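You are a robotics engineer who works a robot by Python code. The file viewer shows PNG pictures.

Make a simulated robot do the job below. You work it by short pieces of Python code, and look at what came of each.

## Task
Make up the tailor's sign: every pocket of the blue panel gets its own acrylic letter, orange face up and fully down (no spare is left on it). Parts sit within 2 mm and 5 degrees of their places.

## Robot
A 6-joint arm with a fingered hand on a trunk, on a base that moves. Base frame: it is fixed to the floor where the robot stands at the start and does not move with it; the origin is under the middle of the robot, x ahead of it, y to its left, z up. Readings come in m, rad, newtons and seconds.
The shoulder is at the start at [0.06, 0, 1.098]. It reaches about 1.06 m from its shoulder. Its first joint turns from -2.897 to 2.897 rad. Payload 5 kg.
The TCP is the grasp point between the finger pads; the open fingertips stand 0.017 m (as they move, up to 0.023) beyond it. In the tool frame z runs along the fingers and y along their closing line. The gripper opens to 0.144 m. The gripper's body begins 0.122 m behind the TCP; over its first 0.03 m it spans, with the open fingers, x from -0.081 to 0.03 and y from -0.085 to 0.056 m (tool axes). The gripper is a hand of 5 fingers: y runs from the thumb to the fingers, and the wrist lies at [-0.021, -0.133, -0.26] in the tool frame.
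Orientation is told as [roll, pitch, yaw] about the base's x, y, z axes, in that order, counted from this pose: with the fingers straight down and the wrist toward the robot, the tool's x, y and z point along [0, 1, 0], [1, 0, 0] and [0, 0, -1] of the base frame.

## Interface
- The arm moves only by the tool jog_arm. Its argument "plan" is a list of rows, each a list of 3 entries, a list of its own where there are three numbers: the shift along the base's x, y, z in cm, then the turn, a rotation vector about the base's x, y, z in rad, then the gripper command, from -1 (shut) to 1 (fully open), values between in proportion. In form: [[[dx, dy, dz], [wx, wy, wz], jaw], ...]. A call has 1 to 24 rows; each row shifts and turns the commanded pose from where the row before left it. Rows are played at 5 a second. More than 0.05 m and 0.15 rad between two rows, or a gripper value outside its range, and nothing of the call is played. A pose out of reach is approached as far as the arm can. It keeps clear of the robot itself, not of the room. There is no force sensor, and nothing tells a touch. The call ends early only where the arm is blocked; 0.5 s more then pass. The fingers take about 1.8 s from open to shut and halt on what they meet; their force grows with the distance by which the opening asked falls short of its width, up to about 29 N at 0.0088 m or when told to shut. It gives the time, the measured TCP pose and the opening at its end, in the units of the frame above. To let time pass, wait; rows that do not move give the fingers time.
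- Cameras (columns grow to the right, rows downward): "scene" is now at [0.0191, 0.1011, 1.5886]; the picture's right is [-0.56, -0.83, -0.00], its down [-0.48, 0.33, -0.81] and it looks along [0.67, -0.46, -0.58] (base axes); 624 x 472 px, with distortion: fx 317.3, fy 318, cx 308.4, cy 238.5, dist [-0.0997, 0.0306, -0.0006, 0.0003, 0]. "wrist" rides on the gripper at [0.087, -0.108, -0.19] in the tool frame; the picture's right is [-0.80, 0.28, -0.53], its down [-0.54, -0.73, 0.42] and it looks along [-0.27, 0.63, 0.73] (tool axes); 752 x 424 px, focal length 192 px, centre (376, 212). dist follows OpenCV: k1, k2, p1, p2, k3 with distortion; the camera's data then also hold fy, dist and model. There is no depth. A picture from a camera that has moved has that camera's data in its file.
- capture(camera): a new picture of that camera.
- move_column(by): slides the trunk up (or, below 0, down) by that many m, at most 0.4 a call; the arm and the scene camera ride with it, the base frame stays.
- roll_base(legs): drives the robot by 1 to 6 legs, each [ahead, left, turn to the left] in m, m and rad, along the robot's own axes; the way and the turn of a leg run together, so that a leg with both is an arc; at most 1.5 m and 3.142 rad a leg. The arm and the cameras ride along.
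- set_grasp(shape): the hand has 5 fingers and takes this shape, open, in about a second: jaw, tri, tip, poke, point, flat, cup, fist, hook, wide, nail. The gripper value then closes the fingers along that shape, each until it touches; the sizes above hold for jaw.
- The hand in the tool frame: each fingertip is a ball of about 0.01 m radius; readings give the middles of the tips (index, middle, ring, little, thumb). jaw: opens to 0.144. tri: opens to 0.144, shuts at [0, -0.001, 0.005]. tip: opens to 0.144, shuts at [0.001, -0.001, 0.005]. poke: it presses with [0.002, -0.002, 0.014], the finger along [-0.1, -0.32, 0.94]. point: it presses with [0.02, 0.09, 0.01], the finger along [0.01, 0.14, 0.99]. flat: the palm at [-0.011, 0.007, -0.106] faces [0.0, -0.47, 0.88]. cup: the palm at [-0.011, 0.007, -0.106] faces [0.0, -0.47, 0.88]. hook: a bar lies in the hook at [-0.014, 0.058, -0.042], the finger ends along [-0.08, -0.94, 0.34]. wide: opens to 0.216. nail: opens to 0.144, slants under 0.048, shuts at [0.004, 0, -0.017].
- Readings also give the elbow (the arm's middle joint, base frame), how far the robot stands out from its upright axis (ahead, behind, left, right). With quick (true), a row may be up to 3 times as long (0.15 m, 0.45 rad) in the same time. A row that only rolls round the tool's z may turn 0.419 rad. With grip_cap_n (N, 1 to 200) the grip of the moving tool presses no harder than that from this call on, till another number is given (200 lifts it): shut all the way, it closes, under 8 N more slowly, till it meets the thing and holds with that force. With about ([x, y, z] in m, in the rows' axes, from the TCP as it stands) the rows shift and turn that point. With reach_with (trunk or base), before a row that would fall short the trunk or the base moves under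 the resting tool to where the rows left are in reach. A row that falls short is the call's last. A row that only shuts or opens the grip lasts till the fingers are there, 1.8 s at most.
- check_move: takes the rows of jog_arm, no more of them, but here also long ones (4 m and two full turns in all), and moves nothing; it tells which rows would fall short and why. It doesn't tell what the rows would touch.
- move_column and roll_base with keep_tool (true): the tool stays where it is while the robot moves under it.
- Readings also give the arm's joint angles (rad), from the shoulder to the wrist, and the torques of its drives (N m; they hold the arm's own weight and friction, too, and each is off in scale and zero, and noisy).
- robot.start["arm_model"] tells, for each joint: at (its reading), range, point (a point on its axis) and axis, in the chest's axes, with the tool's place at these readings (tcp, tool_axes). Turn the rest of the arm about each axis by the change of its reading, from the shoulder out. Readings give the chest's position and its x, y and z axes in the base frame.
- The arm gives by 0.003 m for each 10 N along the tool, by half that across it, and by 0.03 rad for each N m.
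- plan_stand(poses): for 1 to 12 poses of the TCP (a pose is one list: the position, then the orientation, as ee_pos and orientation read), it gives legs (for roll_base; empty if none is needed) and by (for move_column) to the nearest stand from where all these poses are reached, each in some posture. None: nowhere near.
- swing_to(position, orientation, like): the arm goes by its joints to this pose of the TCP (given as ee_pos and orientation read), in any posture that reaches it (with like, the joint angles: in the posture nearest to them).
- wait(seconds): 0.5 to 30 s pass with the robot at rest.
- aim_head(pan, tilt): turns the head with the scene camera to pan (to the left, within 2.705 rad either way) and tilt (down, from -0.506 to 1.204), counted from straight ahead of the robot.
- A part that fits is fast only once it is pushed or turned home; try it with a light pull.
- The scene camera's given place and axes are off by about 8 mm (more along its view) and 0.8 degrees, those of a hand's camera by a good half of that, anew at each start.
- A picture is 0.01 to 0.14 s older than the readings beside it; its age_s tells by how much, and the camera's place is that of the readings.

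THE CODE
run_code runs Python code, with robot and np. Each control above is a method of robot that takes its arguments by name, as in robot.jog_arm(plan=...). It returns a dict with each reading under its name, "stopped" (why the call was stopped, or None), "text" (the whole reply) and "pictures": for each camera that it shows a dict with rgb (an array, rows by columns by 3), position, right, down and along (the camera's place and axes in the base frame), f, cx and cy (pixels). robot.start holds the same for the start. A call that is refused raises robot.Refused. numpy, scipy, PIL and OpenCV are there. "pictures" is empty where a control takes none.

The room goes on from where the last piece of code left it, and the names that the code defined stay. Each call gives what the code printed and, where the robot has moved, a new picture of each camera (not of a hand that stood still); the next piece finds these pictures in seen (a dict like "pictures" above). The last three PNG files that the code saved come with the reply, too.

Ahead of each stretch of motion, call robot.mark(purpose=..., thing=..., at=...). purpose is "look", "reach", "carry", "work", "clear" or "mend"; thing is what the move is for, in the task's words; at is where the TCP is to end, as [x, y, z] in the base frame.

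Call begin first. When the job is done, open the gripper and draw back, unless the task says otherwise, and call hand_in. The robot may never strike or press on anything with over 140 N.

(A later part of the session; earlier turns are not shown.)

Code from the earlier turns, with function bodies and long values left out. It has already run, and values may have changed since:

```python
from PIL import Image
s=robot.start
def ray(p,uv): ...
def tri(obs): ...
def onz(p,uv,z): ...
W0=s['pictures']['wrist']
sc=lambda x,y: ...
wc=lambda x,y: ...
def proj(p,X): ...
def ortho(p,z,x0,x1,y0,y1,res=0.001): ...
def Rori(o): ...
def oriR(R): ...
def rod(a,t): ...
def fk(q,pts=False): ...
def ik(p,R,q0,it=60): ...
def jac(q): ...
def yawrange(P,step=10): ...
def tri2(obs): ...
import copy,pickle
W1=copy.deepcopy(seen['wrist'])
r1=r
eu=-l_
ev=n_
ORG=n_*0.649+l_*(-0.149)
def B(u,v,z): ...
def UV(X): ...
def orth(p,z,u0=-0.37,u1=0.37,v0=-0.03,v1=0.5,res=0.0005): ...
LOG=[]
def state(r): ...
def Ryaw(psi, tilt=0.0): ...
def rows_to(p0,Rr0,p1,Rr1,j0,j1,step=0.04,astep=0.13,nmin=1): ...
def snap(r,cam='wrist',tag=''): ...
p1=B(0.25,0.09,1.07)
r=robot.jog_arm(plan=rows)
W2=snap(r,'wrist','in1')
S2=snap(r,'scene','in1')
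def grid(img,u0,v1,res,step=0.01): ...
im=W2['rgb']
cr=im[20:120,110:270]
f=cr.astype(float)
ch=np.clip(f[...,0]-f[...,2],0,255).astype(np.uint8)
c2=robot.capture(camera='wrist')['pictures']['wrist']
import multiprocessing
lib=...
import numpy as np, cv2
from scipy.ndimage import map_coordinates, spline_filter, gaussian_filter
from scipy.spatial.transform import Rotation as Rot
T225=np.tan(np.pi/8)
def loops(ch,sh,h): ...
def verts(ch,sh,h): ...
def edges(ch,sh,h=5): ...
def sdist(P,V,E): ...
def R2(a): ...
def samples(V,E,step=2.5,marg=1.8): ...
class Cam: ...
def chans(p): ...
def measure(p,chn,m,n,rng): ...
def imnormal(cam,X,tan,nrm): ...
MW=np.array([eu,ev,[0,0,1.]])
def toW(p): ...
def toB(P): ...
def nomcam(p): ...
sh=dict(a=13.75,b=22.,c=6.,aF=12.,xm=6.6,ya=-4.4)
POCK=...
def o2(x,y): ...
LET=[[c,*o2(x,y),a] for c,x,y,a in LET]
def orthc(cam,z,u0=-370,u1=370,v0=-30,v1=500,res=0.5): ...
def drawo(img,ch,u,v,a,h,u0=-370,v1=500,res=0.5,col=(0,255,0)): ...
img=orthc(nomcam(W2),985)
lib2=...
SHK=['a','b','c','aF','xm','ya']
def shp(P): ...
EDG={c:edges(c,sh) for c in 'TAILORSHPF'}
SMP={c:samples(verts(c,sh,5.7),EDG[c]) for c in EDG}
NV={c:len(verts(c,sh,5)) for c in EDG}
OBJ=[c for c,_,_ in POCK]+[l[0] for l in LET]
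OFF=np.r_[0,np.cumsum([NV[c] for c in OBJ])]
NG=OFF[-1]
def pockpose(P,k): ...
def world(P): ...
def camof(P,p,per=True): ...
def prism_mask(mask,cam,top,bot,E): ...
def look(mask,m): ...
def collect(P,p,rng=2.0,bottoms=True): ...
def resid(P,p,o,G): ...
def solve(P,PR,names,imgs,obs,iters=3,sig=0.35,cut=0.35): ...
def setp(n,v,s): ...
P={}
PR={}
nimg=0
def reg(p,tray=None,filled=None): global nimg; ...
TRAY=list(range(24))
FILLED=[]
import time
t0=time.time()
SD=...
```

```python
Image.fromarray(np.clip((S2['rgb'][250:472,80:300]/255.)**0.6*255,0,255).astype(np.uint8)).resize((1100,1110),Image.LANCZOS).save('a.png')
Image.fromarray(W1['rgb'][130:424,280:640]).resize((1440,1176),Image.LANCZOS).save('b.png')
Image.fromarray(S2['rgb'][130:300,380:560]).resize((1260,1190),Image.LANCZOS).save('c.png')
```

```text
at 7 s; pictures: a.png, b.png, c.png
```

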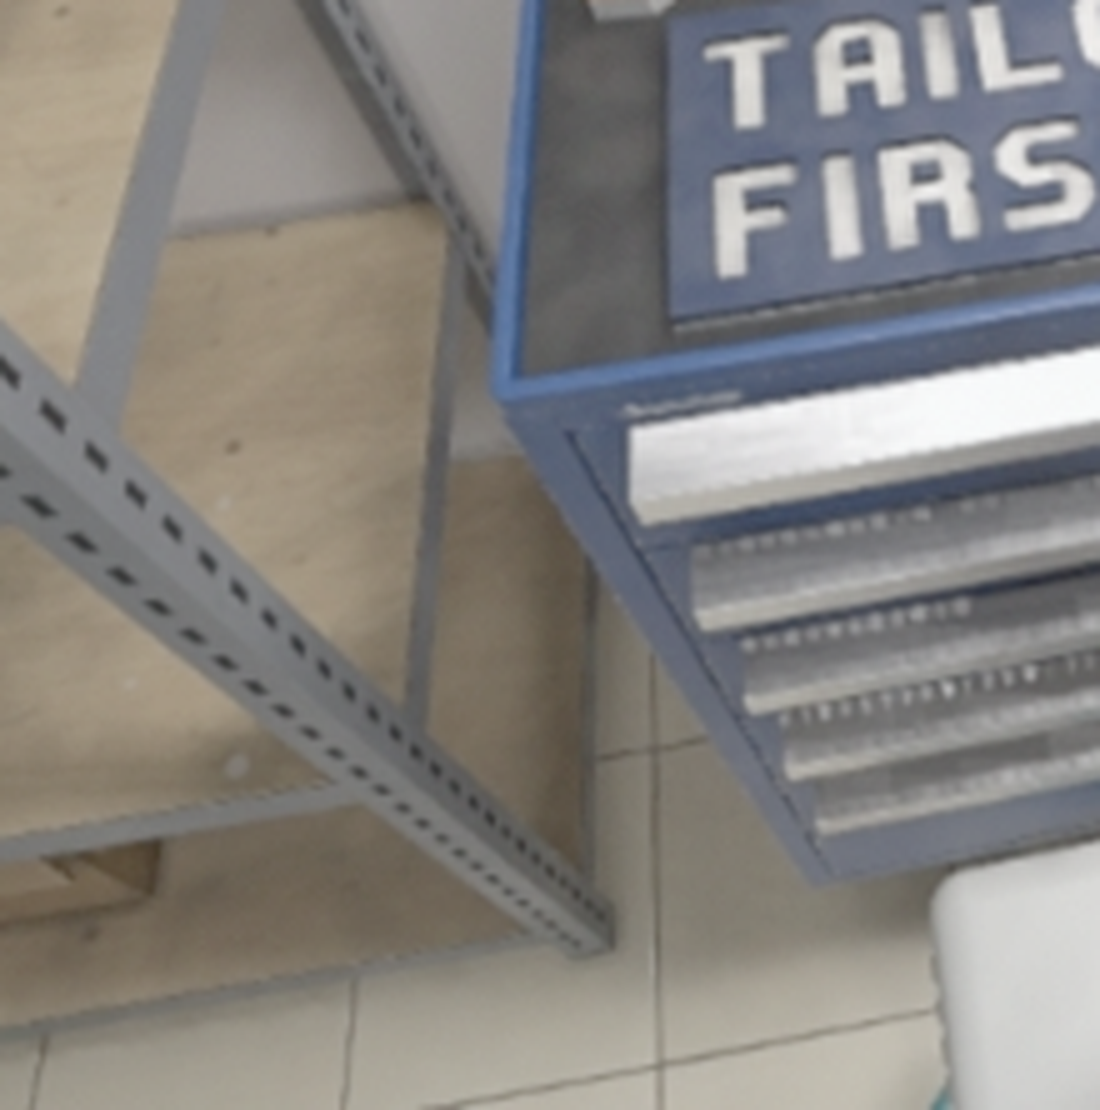

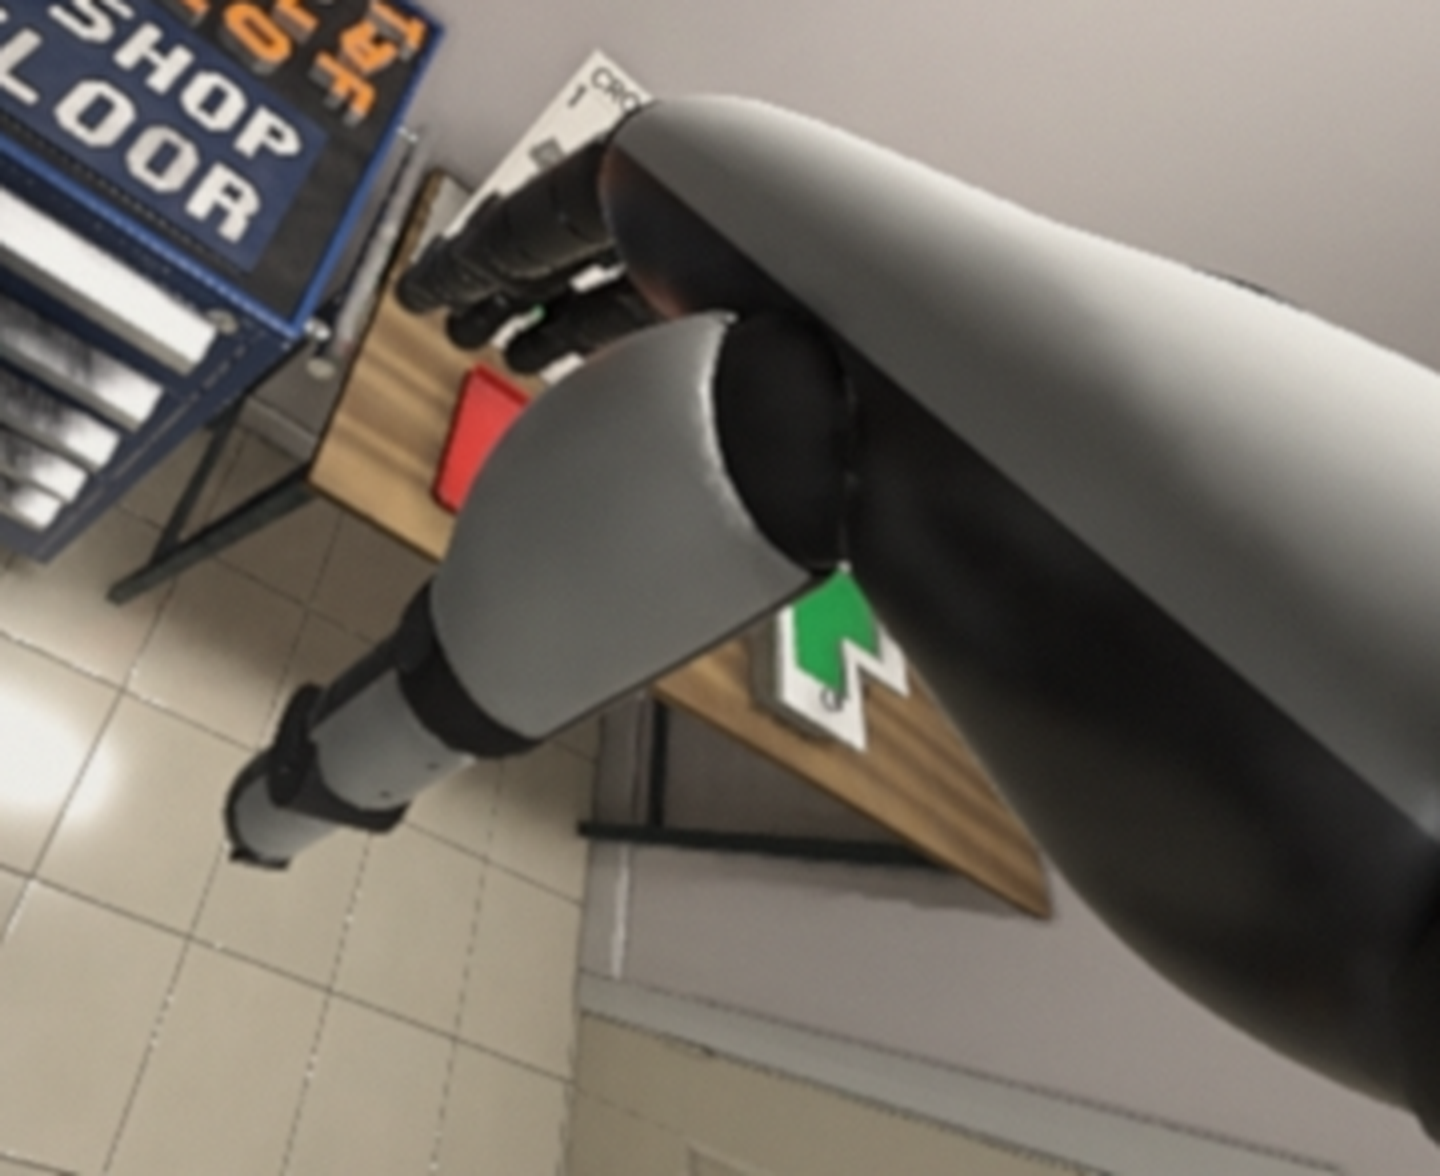

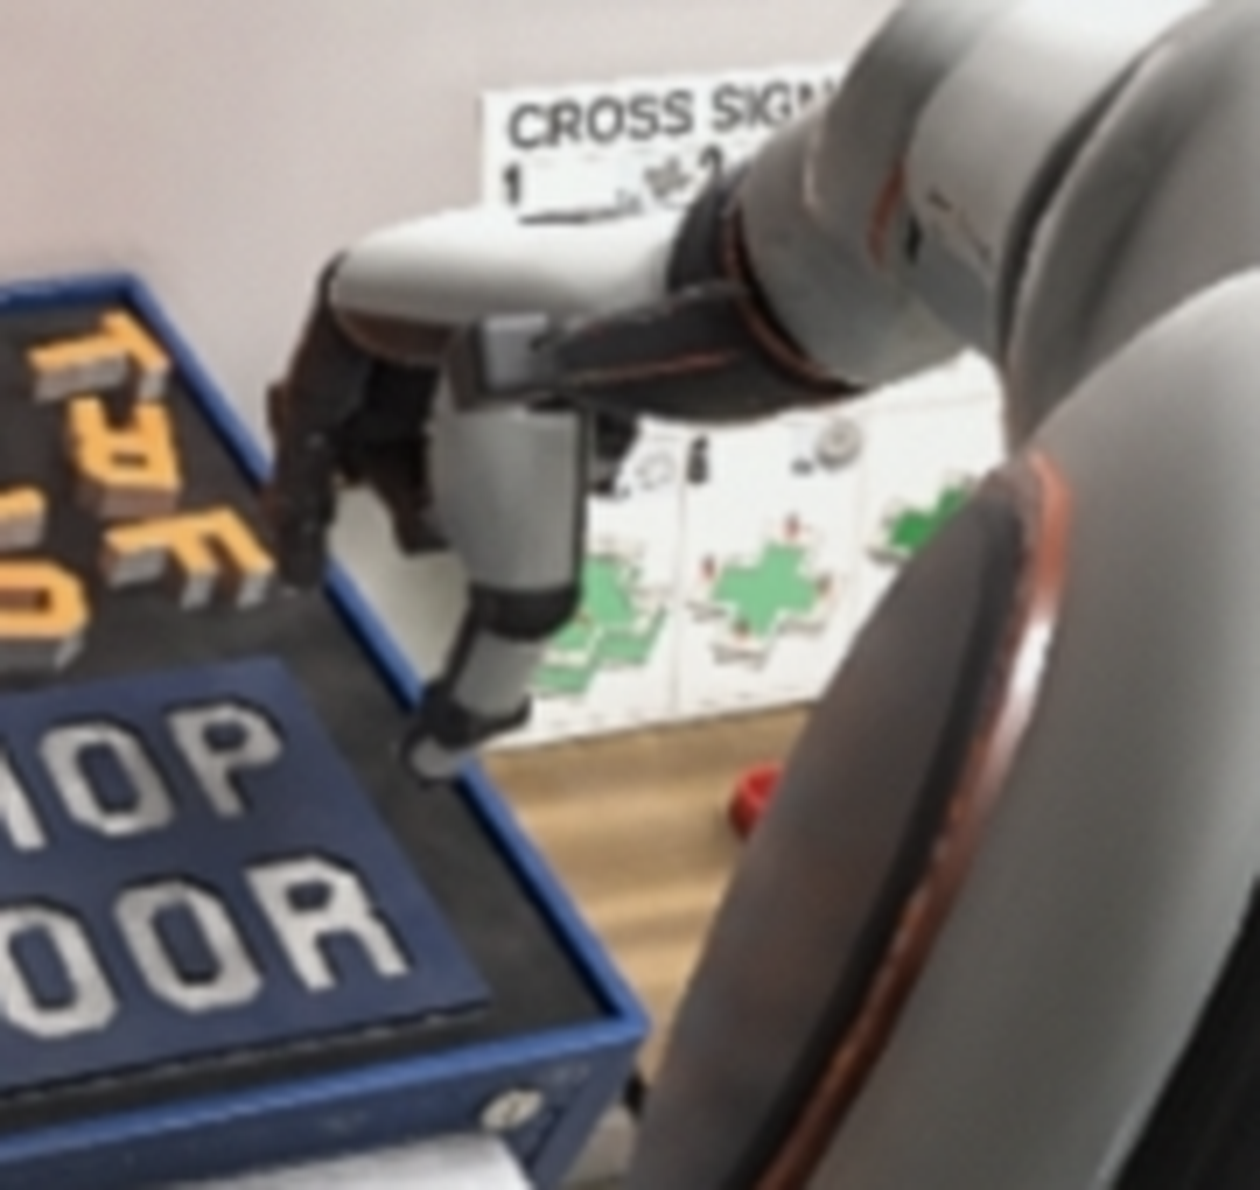

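```python
print('wall foot',nomcam(W1).onz([(350,243.7),(345,240)],0))
CMD=[p1.copy(),Ryaw(0),0.0]
def yawof(Rm):
    y=MW@Rm[:,1];return np.degrees(np.arctan2(-y[0],y[1]))
def show(r,extra=''):
    p,Rm=state(r);e=MW@Rot.from_matrix(Rm@CMD[1].T).as_rotvec()
    ft=np.array(r['fingertips'])
    print('t %.1f'%r['t'],'tcp',toW(p).round(1),'yaw %.1f'%yawof(Rm),'err mm',(toW(p)-toW(CMD[0])).round(1),'mrad',(e*1e3).round(0),'gap %.1f'%(r['finger_gap']*1e3),'idx',(ft[0]*1e3).round(1),'thb',(ft[4]*1e3).round(1),'stop',r['stopped'],extra)
def play(rows,**kw):
    global r
    for k in range(0,len(rows),24):
        part=rows[k:k+24];r=robot.jog_arm(plan=part,**kw)
        for d,w,j in part:
            CMD[0]=CMD[0]+np.array(d)/100;CMD[1]=Rot.from_rotvec(w).as_matrix()@CMD[1];CMD[2]=j
        if r['stopped']: print(r['text']);raise RuntimeError('stopped')
    show(r);return r
def go(Pw,Rm=None,j=None,step=0.04,astep=0.13,nmin=1,**kw):
    return play(rows_to(CMD[0],CMD[1],toB(Pw),CMD[1] if Rm is None else Rm,CMD[2],CMD[2] if j is None else j,step,astep,nmin),**kw)
def wsnap(tag='',n=2):
    ps=[robot.capture(camera='wrist')['pictures']['wrist'] for _ in range(n)]
    p=copy.deepcopy(ps[-1]);p['rgb']=np.mean([q['rgb'] for q in ps],0).round().astype(np.uint8);p['cam']='wrist';p['tag']=tag
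    p['rd']={k:v for k,v in r.items() if k not in('pictures','text')};p['cmd']=copy.deepcopy(CMD);LOG.append(p);return reg(p)
robot.mark(purpose='reach',thing='letter R',at=toB([-224,294,1045]).tolist())
go([90,150,1060],j=-0.1);W3=wsnap('in2')
go([-70,215,1052],j=-0.2);W4=wsnap('in3')
Image.fromarray(np.vstack([W3['rgb'],W4['rgb']])).resize((1128,1272),Image.LANCZOS).save('a.png')
print(r['text'])
```

```text
wall foot [[638.2371 421.225    0.    ]
 [585.4796 426.9499   0.    ]]
t 8.3 tcp [  89.2  150.2 1059.6] yaw -0.2 err mm [-0.8  0.2 -0.4] mrad [-4. -4. -3.] gap 64.6 idx [ 0.3 43.5  6. ] thb [ -0.2 -43.5   4.1] stop None 
t 10.5 tcp [ -71.1  215.3 1053.4] yaw -0.2 err mm [-1.1  0.3  1.4] mrad [ 0.  1. -3.] gap 56.7 idx [ 0.  37.8  6.2] thb [ -0.5 -39.2   3.4] stop None 
t: 10.5
ee_pos: [0.8142, -0.3004, 1.0534]
orientation: [0.001, 0.0, -0.267]
finger_gap: 0.0567
shape: tip
fingertips: [[0.0, 0.0378, 0.0062], [-0.0125, -0.0052, -0.0667], [-0.035, -0.0099, -0.0788], [-0.0504, -0.0109, -0.0879], [-0.0005, -0.0392, 0.0034]]
joint angles: [-0.115, -0.021, 0.0, 2.03, -0.293, 0.572, 0.077]
joint torques: [-0.79, -28.07, 0.65, -18.14, -0.49, -2.72, 0.28]
elbow: [0.2953, -0.2277, 1.4536]
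joints allow a turn about the tool's z of: [2.618, 0.0]
trunk travel left (down, up): [-0.507, 0.083]
robot x, y, heading: [0.2084, -0.2066, -0.265]
stands out: [0.683, 0.319, 0.319, 0.319]
chest position: [0.2067, -0.2071, 1.0979]
chest axes: [[0.9649, -0.2627, -0.0007], [0.2627, 0.9649, -0.0005], [0.0008, 0.0003, 1.0]]
head pan, tilt: [-0.201, 0.799]
at 11 s; pictures: scene, wrist, a.png
```

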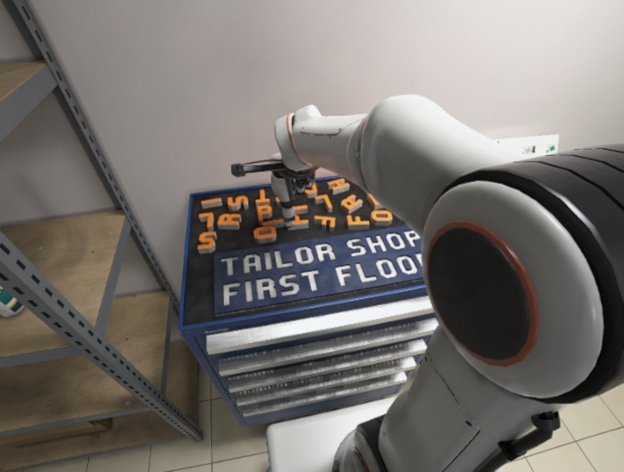

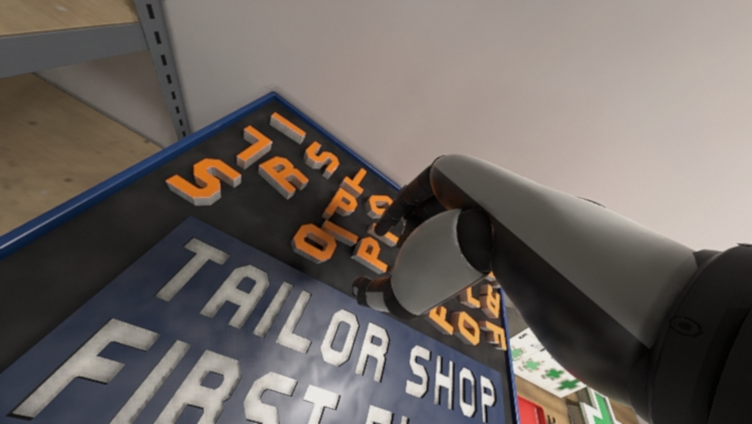

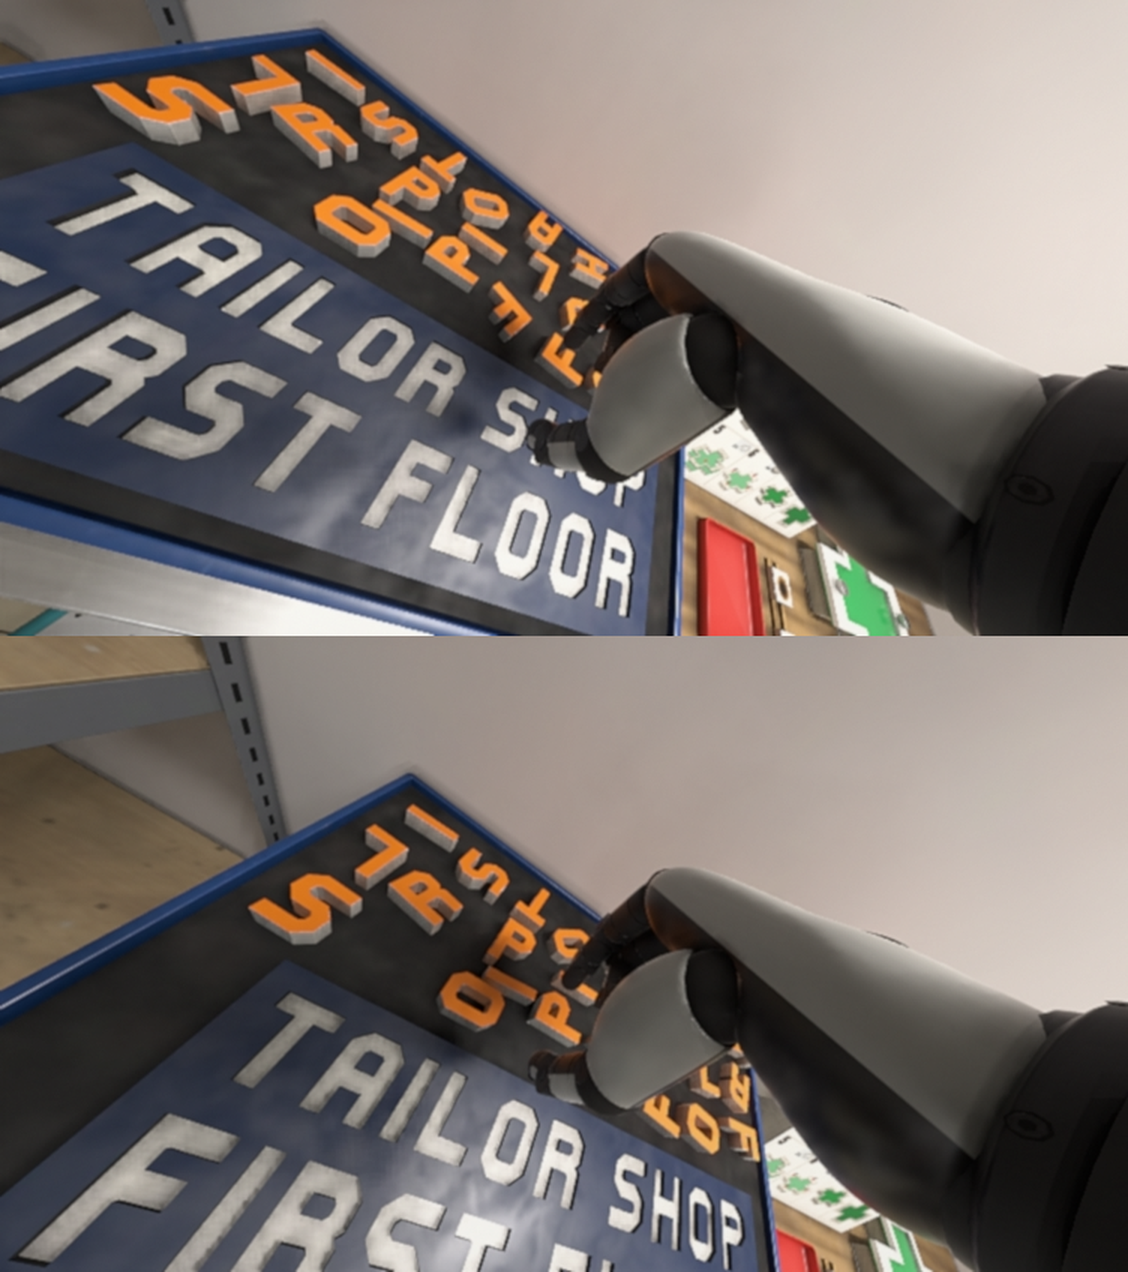

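```python
def toolW(p):
    rd=p['rd'];return toW(rd['ee_pos']),MW@Rori(rd['orientation'])
def toolcam(P,p):
    # camera expressed in the tool frame (mm)
    c=p['nom'] if 'nom' in p else nomcam(p)
    return Cam(CT0,RT0,p).moved(P['dw'])
cs=[];rs=[]
for p in (W2,W3,W4):
    t,Rt=toolW(p);c=nomcam(p);cs.append(Rt.T@(c.C-t));rs.append(c.R@Rt);print(cs[-1],rs[-1].ravel())
CT0=np.mean(cs,0);U_,_,V_=np.linalg.svd(np.mean(rs,0));RT0=U_@V_
def handmask(p,rad=13):
    m=np.zeros((424,752),np.uint8)
    cv2.fillPoly(m,[np.array([(428,160),(443,149),(530,182),(620,219),(700,249),(752,240),(752,424),(632,424),(557,372),(492,281),(420,326),(389,308),(386,265),(398,235),(398,198)])],1)
    c=toolcam(P,p);ft=np.array(p['rd']['fingertips'])*1000
    for k,ex in ((0,[(430,160),(415,225),(398,190)]),(4,[(392,272),(402,322)])):
        q=c(ft[k])[0];rr=rad*192/((ft[k]-c.C)@c.R[2]);a=np.linspace(0,6.28,20)
        pts=np.vstack([q+rr*np.c_[np.cos(a),np.sin(a)],ex]);cv2.fillConvexPoly(m,cv2.convexHull(pts.round().astype(np.int32)),1)
    return m
for p in (W2,W3,W4): p['mask']=handmask(p,15)
def overlay(p,box=None,sc=3,extra=None,G=None):
    cam=camof(P,p);G=world(P) if G is None else G;x0,y0,x1,y1=box or (0,0,p['rgb'].shape[1],p['rgb'].shape[0])
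    img=cv2.resize(p['rgb'][y0:y1,x0:x1],None,fx=sc,fy=sc,interpolation=cv2.INTER_CUBIC)
    def dr(V,E,col):
        if ((V-cam.C)@cam.R[2]).min()<20: return
        q=np.round(((cam(V)-[x0,y0]+.5)*sc-.5)*16).astype(int)
        for i,j in E: cv2.line(img,tuple(q[i].tolist()),tuple(q[j].tolist()),col,1,cv2.LINE_AA,4)
    for k,c in enumerate(OBJ):
        if k<20 and k not in p['filled']: dr(G[OFF[k]:OFF[k+1]],EDG[c],(0,255,0))
        elif k>=20 and k-20 in p['tray']: dr(G[OFF[k]:OFF[k+1]],EDG[c],(0,255,255))
    for V,E,col in (extra or []): dr(V,E,col)
    return img
P['dw'][:]=0;P['zP'][0]=985;P['zL'][0]=988
P['pu'][:]=[u for _,u,_ in POCK];P['rowv'][:]=[127,49.3];P['hP'][0]=6.3;P['hL'][0]=5.8
for i,l in enumerate(LET): P['L%d'%i][:]=l[1:]
P['zL'][0]=985
a=overlay(W3,sc=2);b=overlay(W4,sc=2)
cs_,_=cv2.findContours(cv2.resize(W4['mask'],None,fx=2,fy=2),cv2.RETR_EXTERNAL,cv2.CHAIN_APPROX_SIMPLE);cv2.drawContours(b,cs_,-1,(255,0,0),1)
Image.fromarray(a).save('a.png');Image.fromarray(b).save('b.png')
```

```text
[  88.1333 -109.5552 -189.6497] [-0.796   0.2852 -0.5339 -0.5433 -0.7256  0.4224 -0.2669  0.6263  0.7325]
[  87.1208 -109.2899 -189.7144] [-0.7949  0.2836 -0.5363 -0.5444 -0.7237  0.4241 -0.2679  0.6291  0.7297]
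[  88.0776 -108.1193 -189.512 ] [-0.7953  0.2849 -0.5351 -0.5443 -0.7242  0.4234 -0.2668  0.628   0.731 ]
at 11 s; pictures: a.png, b.png
```

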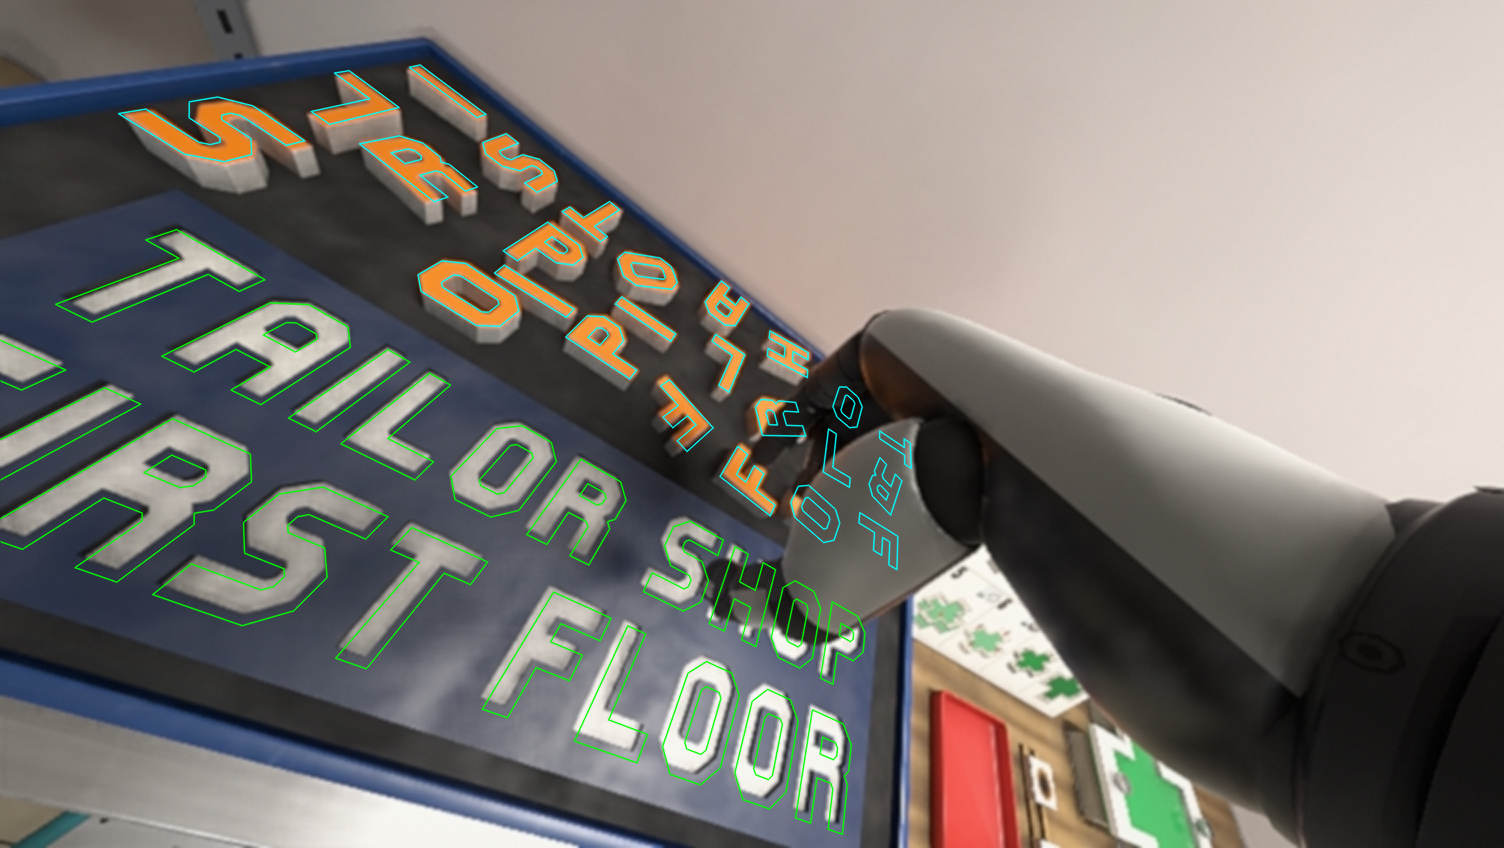

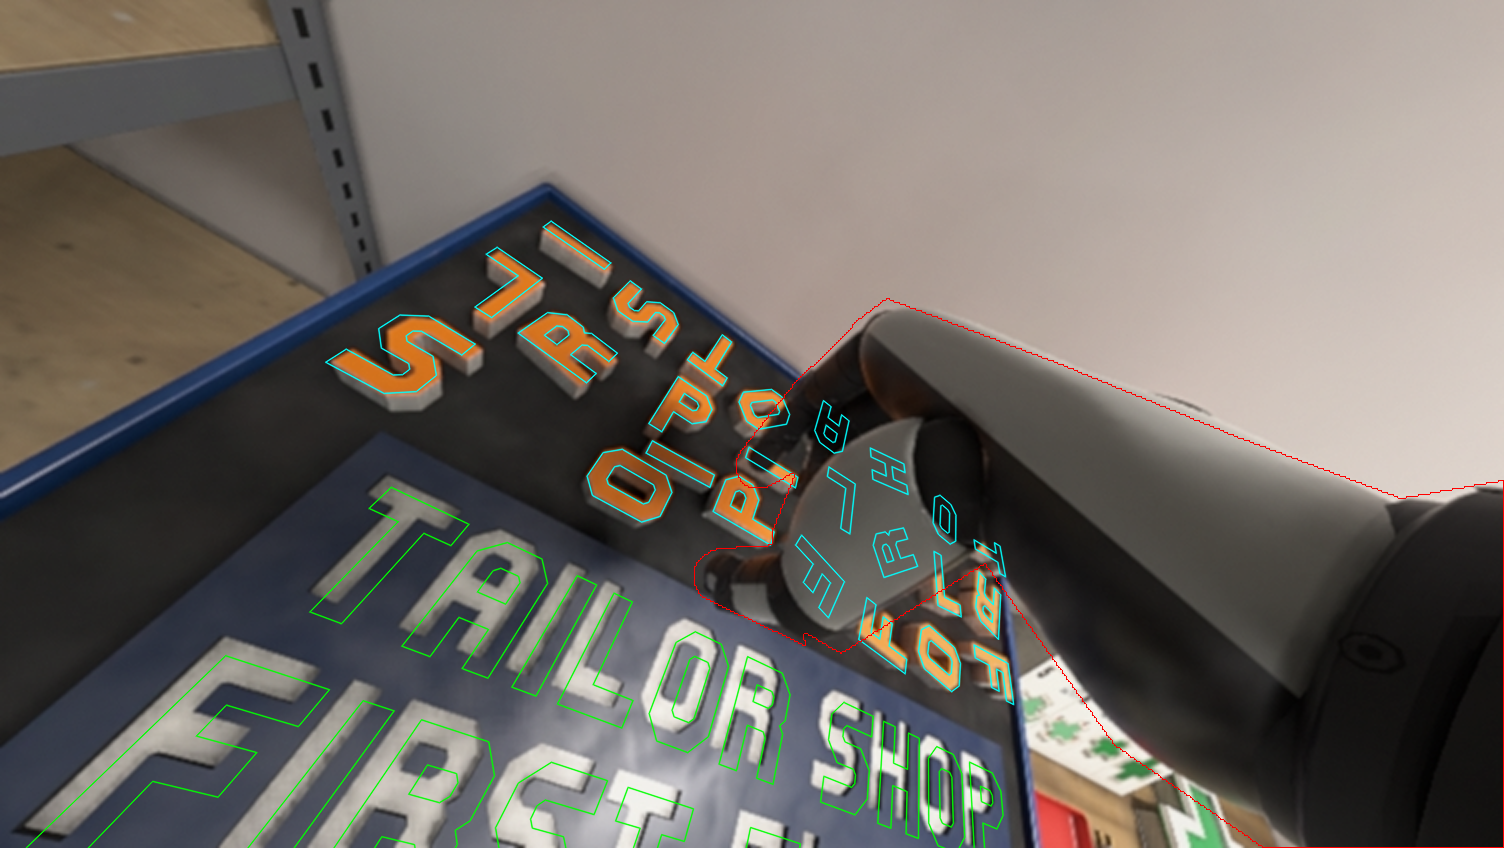

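```python
cs=[];rs=[]
for p,rd in ((W0,s),(W1,r1)):
    t,Rt=toW(rd['ee_pos']),MW@Rori(rd['orientation']);c=nomcam(p);cs.append(Rt.T@(c.C-t));rs.append(c.R@Rt);print(cs[-1],rs[-1].ravel())
CT0=np.mean(cs,0);U_,_,V_=np.linalg.svd(np.mean(rs,0));RT0=U_@V_
C2=nomcam(W2).C
def rescale(zp,zl):
    k=(C2[2]-zp)/(C2[2]-985)
    P['pu'][:]=C2[0]+(np.array([u for _,u,_ in POCK])-C2[0])*k;P['rowv'][:]=C2[1]+(np.array([127,49.3])-C2[1])*k;P['zP'][0]=zp
    k=(C2[2]-zl)/(C2[2]-985);P['zL'][0]=zl
    for i,l in enumerate(LET): P['L%d'%i][:2]=C2[:2]+(np.array(l[1:3])-C2[:2])*k
rescale(976,987)
for n in ['pu','rowv','zP','zL']: PR[n]=(P[n].copy(),PR[n][1]*2)
GL=['dw','fw','bw','pu','rowv','pyaw','zP','dep','sh','hP','hL','zL','th']+['L%d'%i for i in range(24)]
IM=[W2,W3,W4]
for p in IM: PR[p['id']]=(np.zeros(6),np.array([.4,.4,.4,1.5,1.5,1.5]))
t0=time.time()
for rng,cut in ((5,2),(4,1),(3,.5),(2,.35),(1.5,.3)):
    obs=[collect(P,p,rng,rng<3.5) for p in IM]
    SD,res=solve(P,PR,GL+[p['id'] for p in IM],IM,obs,2,cut=cut)
    print([(len(x),round(float(np.median(np.abs(x))),3)) for x in res],time.time()-t0)
for n in GL[:13]+[p['id'] for p in IM]: print(n,P[n].round(4 if n=='fw' else 2),SD[n].round(2)[:6])
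Image.fromarray(overlay(W3,sc=2)).save('a.png');Image.fromarray(overlay(W4,sc=2)).save('b.png')
```

```text
[  86.517  -107.9133 -190.9866] [-0.7985  0.2808 -0.5325 -0.5393 -0.7268  0.4254 -0.2676  0.6269  0.7317]
[  87.0579 -108.6213 -190.9087] [-0.7962  0.2844 -0.534  -0.5432 -0.7247  0.424  -0.2664  0.6276  0.7315]
[(2471, 0.113), (2297, 0.104), (1756, 0.139)] 5.018521785736084
[(2506, 0.106), (2339, 0.092), (1827, 0.114)] 7.222725868225098
[(2867, 0.102), (2646, 0.089), (2058, 0.115)] 10.700059413909912
[(2867, 0.101), (2649, 0.087), (2026, 0.109)] 12.245610475540161
[(2873, 0.099), (2651, 0.087), (2024, 0.106)] 14.203693151473999
dw [-1.27 -1.56 -0.45 -7.62  2.48  2.27] [2.11 1.97 2.47 1.35 1.27 1.47]
fw [0.0015] [0.]
bw [0.33 0.2  0.45 0.2  0.19] [0.03 0.03 0.05 0.05 0.11]
pu [-228.33 -175.14 -135.95  -98.33  -46.67    6.52   87.66  140.87  194.12  247.22 -226.71 -189.05 -149.86  -96.66  -43.45   36.1    86.19  137.89  191.12
  244.32] [1.66 1.64 1.63 1.62 1.61 1.61]
rowv [132.11  51.96] [1.69 1.7 ]
pyaw [-0.38] [0.09]
zP [976.92] [3.02]
dep [5.33] [0.06]
sh [13.99 22.45  6.18 12.4   6.9  -4.5 ] [0.03 0.04 0.04 0.05 0.14 0.08]
hP [6.27] [0.03]
hL [5.44] [0.08]
zL [983.68] [3.02]
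th [19.85] [0.31]
i1 [ 0.49 -0.07 -0.08  0.05 -0.26 -0.77] [0.34 0.34 0.3  0.91 0.91 0.87]
i3 [-0.62 -0.21 -0.01 -0.68 -0.31  0.03] [0.24 0.24 0.24 0.88 0.9  0.87]
i4 [0.11 0.25 0.07 0.15 0.73 0.89] [0.33 0.34 0.3  0.93 0.92 0.88]
at 11 s; pictures: a.png, b.png
```

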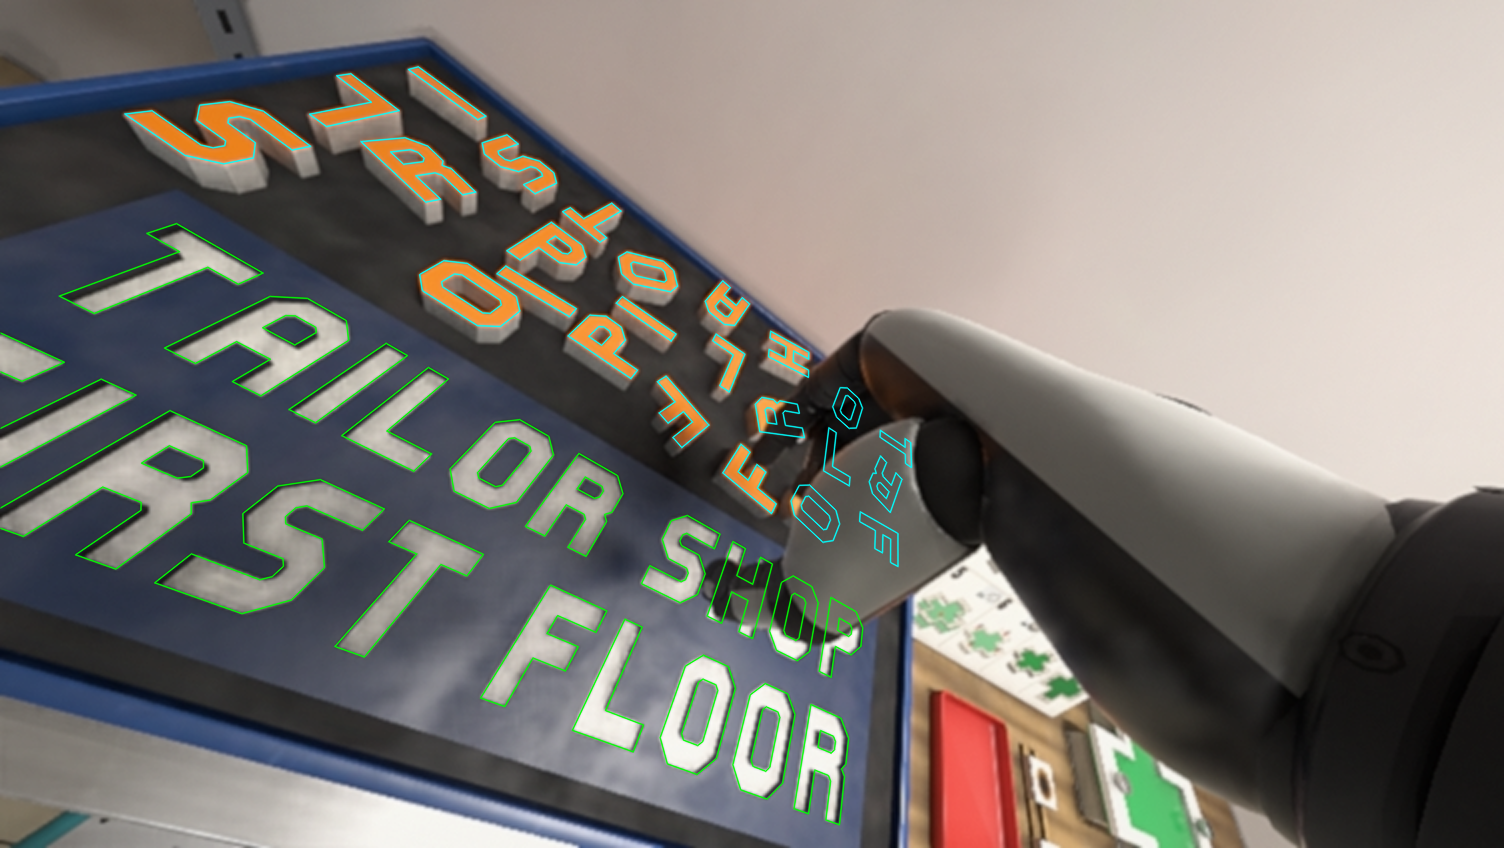

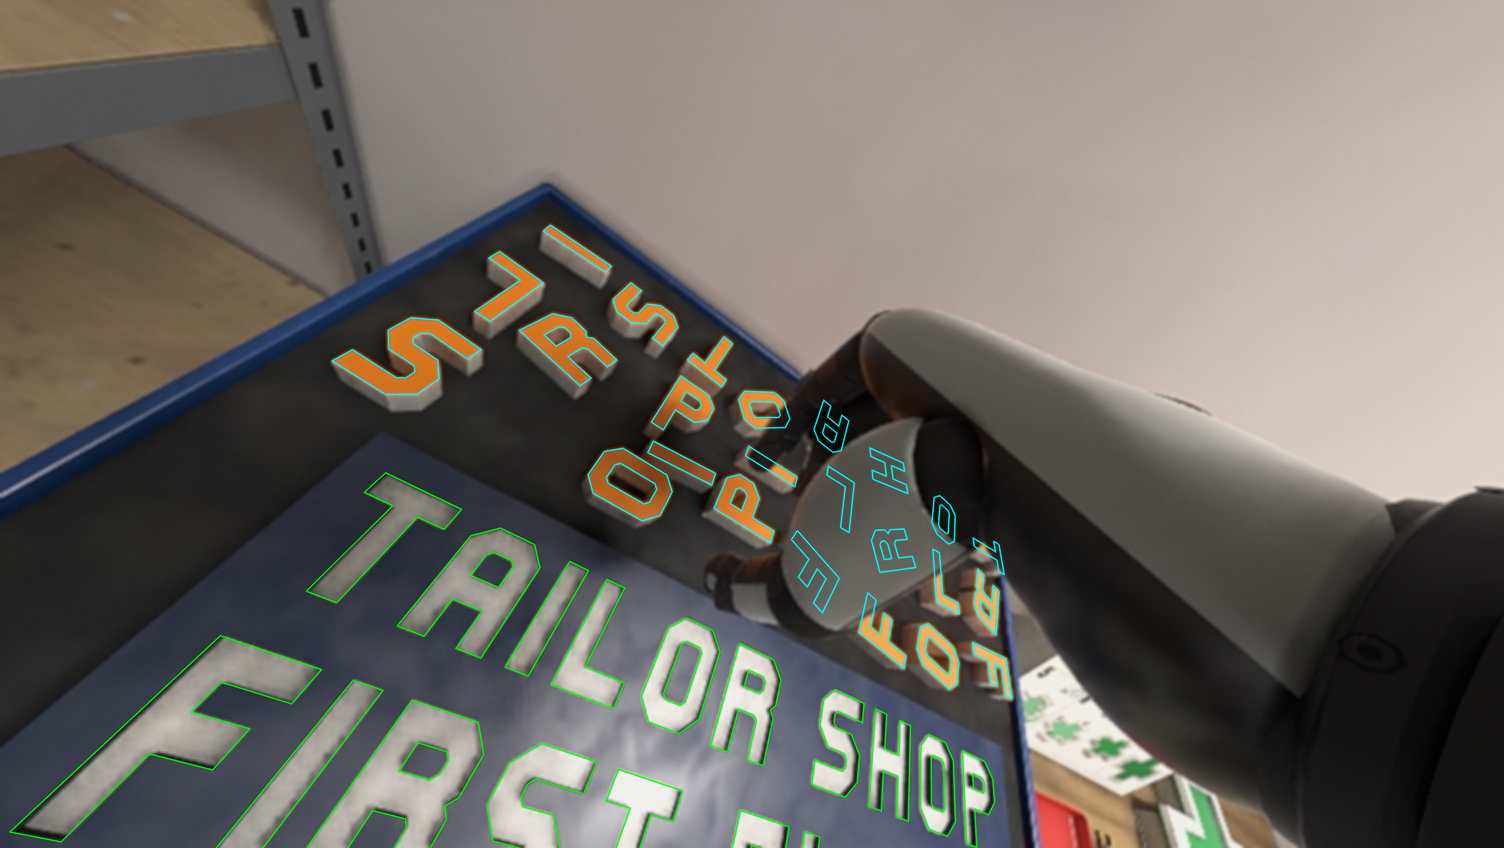

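```python
CT0=np.array([87.2,-108.4,-190.2])
def tipsview(p,box=(330,185,430,335),sc=8,gam=0.5):
    x0,y0,x1,y1=box
    img=cv2.resize((255*(p['rgb'][y0:y1,x0:x1]/255.)**gam).astype(np.uint8),None,fx=sc,fy=sc,interpolation=cv2.INTER_CUBIC)
    c=toolcam(P,p);ft=np.array(p['rd']['fingertips'])*1000
    for k in (0,4):
        d=ft[k]-c.C;d/=np.linalg.norm(d);e1=np.cross(d,[0,0,1.]);e1/=np.linalg.norm(e1);e2=np.cross(d,e1);a=np.linspace(0,2*np.pi,40)
        q=c(ft[k]+10*(np.outer(np.cos(a),e1)+np.outer(np.sin(a),e2)))
        cv2.polylines(img,[np.round(((q-[x0,y0]+.5)*sc-.5)*16).astype(np.int32)],True,(0,255,0),1,cv2.LINE_AA,4)
    return img
W1['rd']=r1;W0['rd']=s
Image.fromarray(np.hstack([tipsview(W2),tipsview(W3)])).save('a.png')
Image.fromarray(np.hstack([tipsview(W1,(320,185,440,360),6),tipsview(W0,(320,185,440,360),6)])).save('b.png')
for i in range(24): print(i,LET[i][0],P['L%d'%i].round(1),SD['L%d'%i].round(1))
```

```text
0 I [-271.4  383.1   93.2] [1.7 1.8 0.7]
1 S [-195.6  366.7   87.4] [1.6 1.7 0.5]
2 T [-122.9  374.9  175.4] [1.6 1.7 0.4]
3 O [-57.6 353.3 -52.8] [1.6 1.7 0.9]
4 A [ 21.8 386.9 175.9] [1.6 1.8 0.6]
5 H [110.6 385.1 103.7] [1.7 1.8 0.9]
6 O [204.8 373.   -7.3] [1.7 1.9 1.7]
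7 T [287.3 372.  -85.9] [1.8 2.  3. ]
8 L [-287.2  302.1  177.7] [1.7 1.8 0.3]
9 R [-222.6  292.7   76.9] [1.6 1.7 0.3]
10 P [-123.3  300.6   -0.9] [1.6 1.7 0.3]
11 I [-32.2 300.2  90.8] [1.6 1.7 0.7]
12 L [ 46.3 311.6 182.2] [1.6 1.7 0.5]
13 R [123.4 295.3 118.8] [1.6 1.7 0.9]
14 L [204.1 298.5   4.6] [1.6 1.7 0.8]
15 R [274.4 305.8 163.9] [1.7 1.8 1. ]
16 S [-282.4  225.4   -4.9] [1.7 1.7 0.3]
17 O [-132.5  221.9   88.9] [1.6 1.7 0.4]
18 I [-106.5  256.3   94.3] [1.6 1.7 0.4]
19 P [-40.9 255.2  88.4] [1.6 1.7 0.3]
20 F [  28.9  231.3 -109.8] [1.6 1.7 0.5]
21 F [120.  218.2  80.8] [1.6 1.7 0.4]
22 O [189.9 221.4  77.3] [1.6 1.7 1.1]
23 F [272.1 235.6 -86. ] [1.7 1.8 0.9]
at 11 s; pictures: a.png, b.png
```

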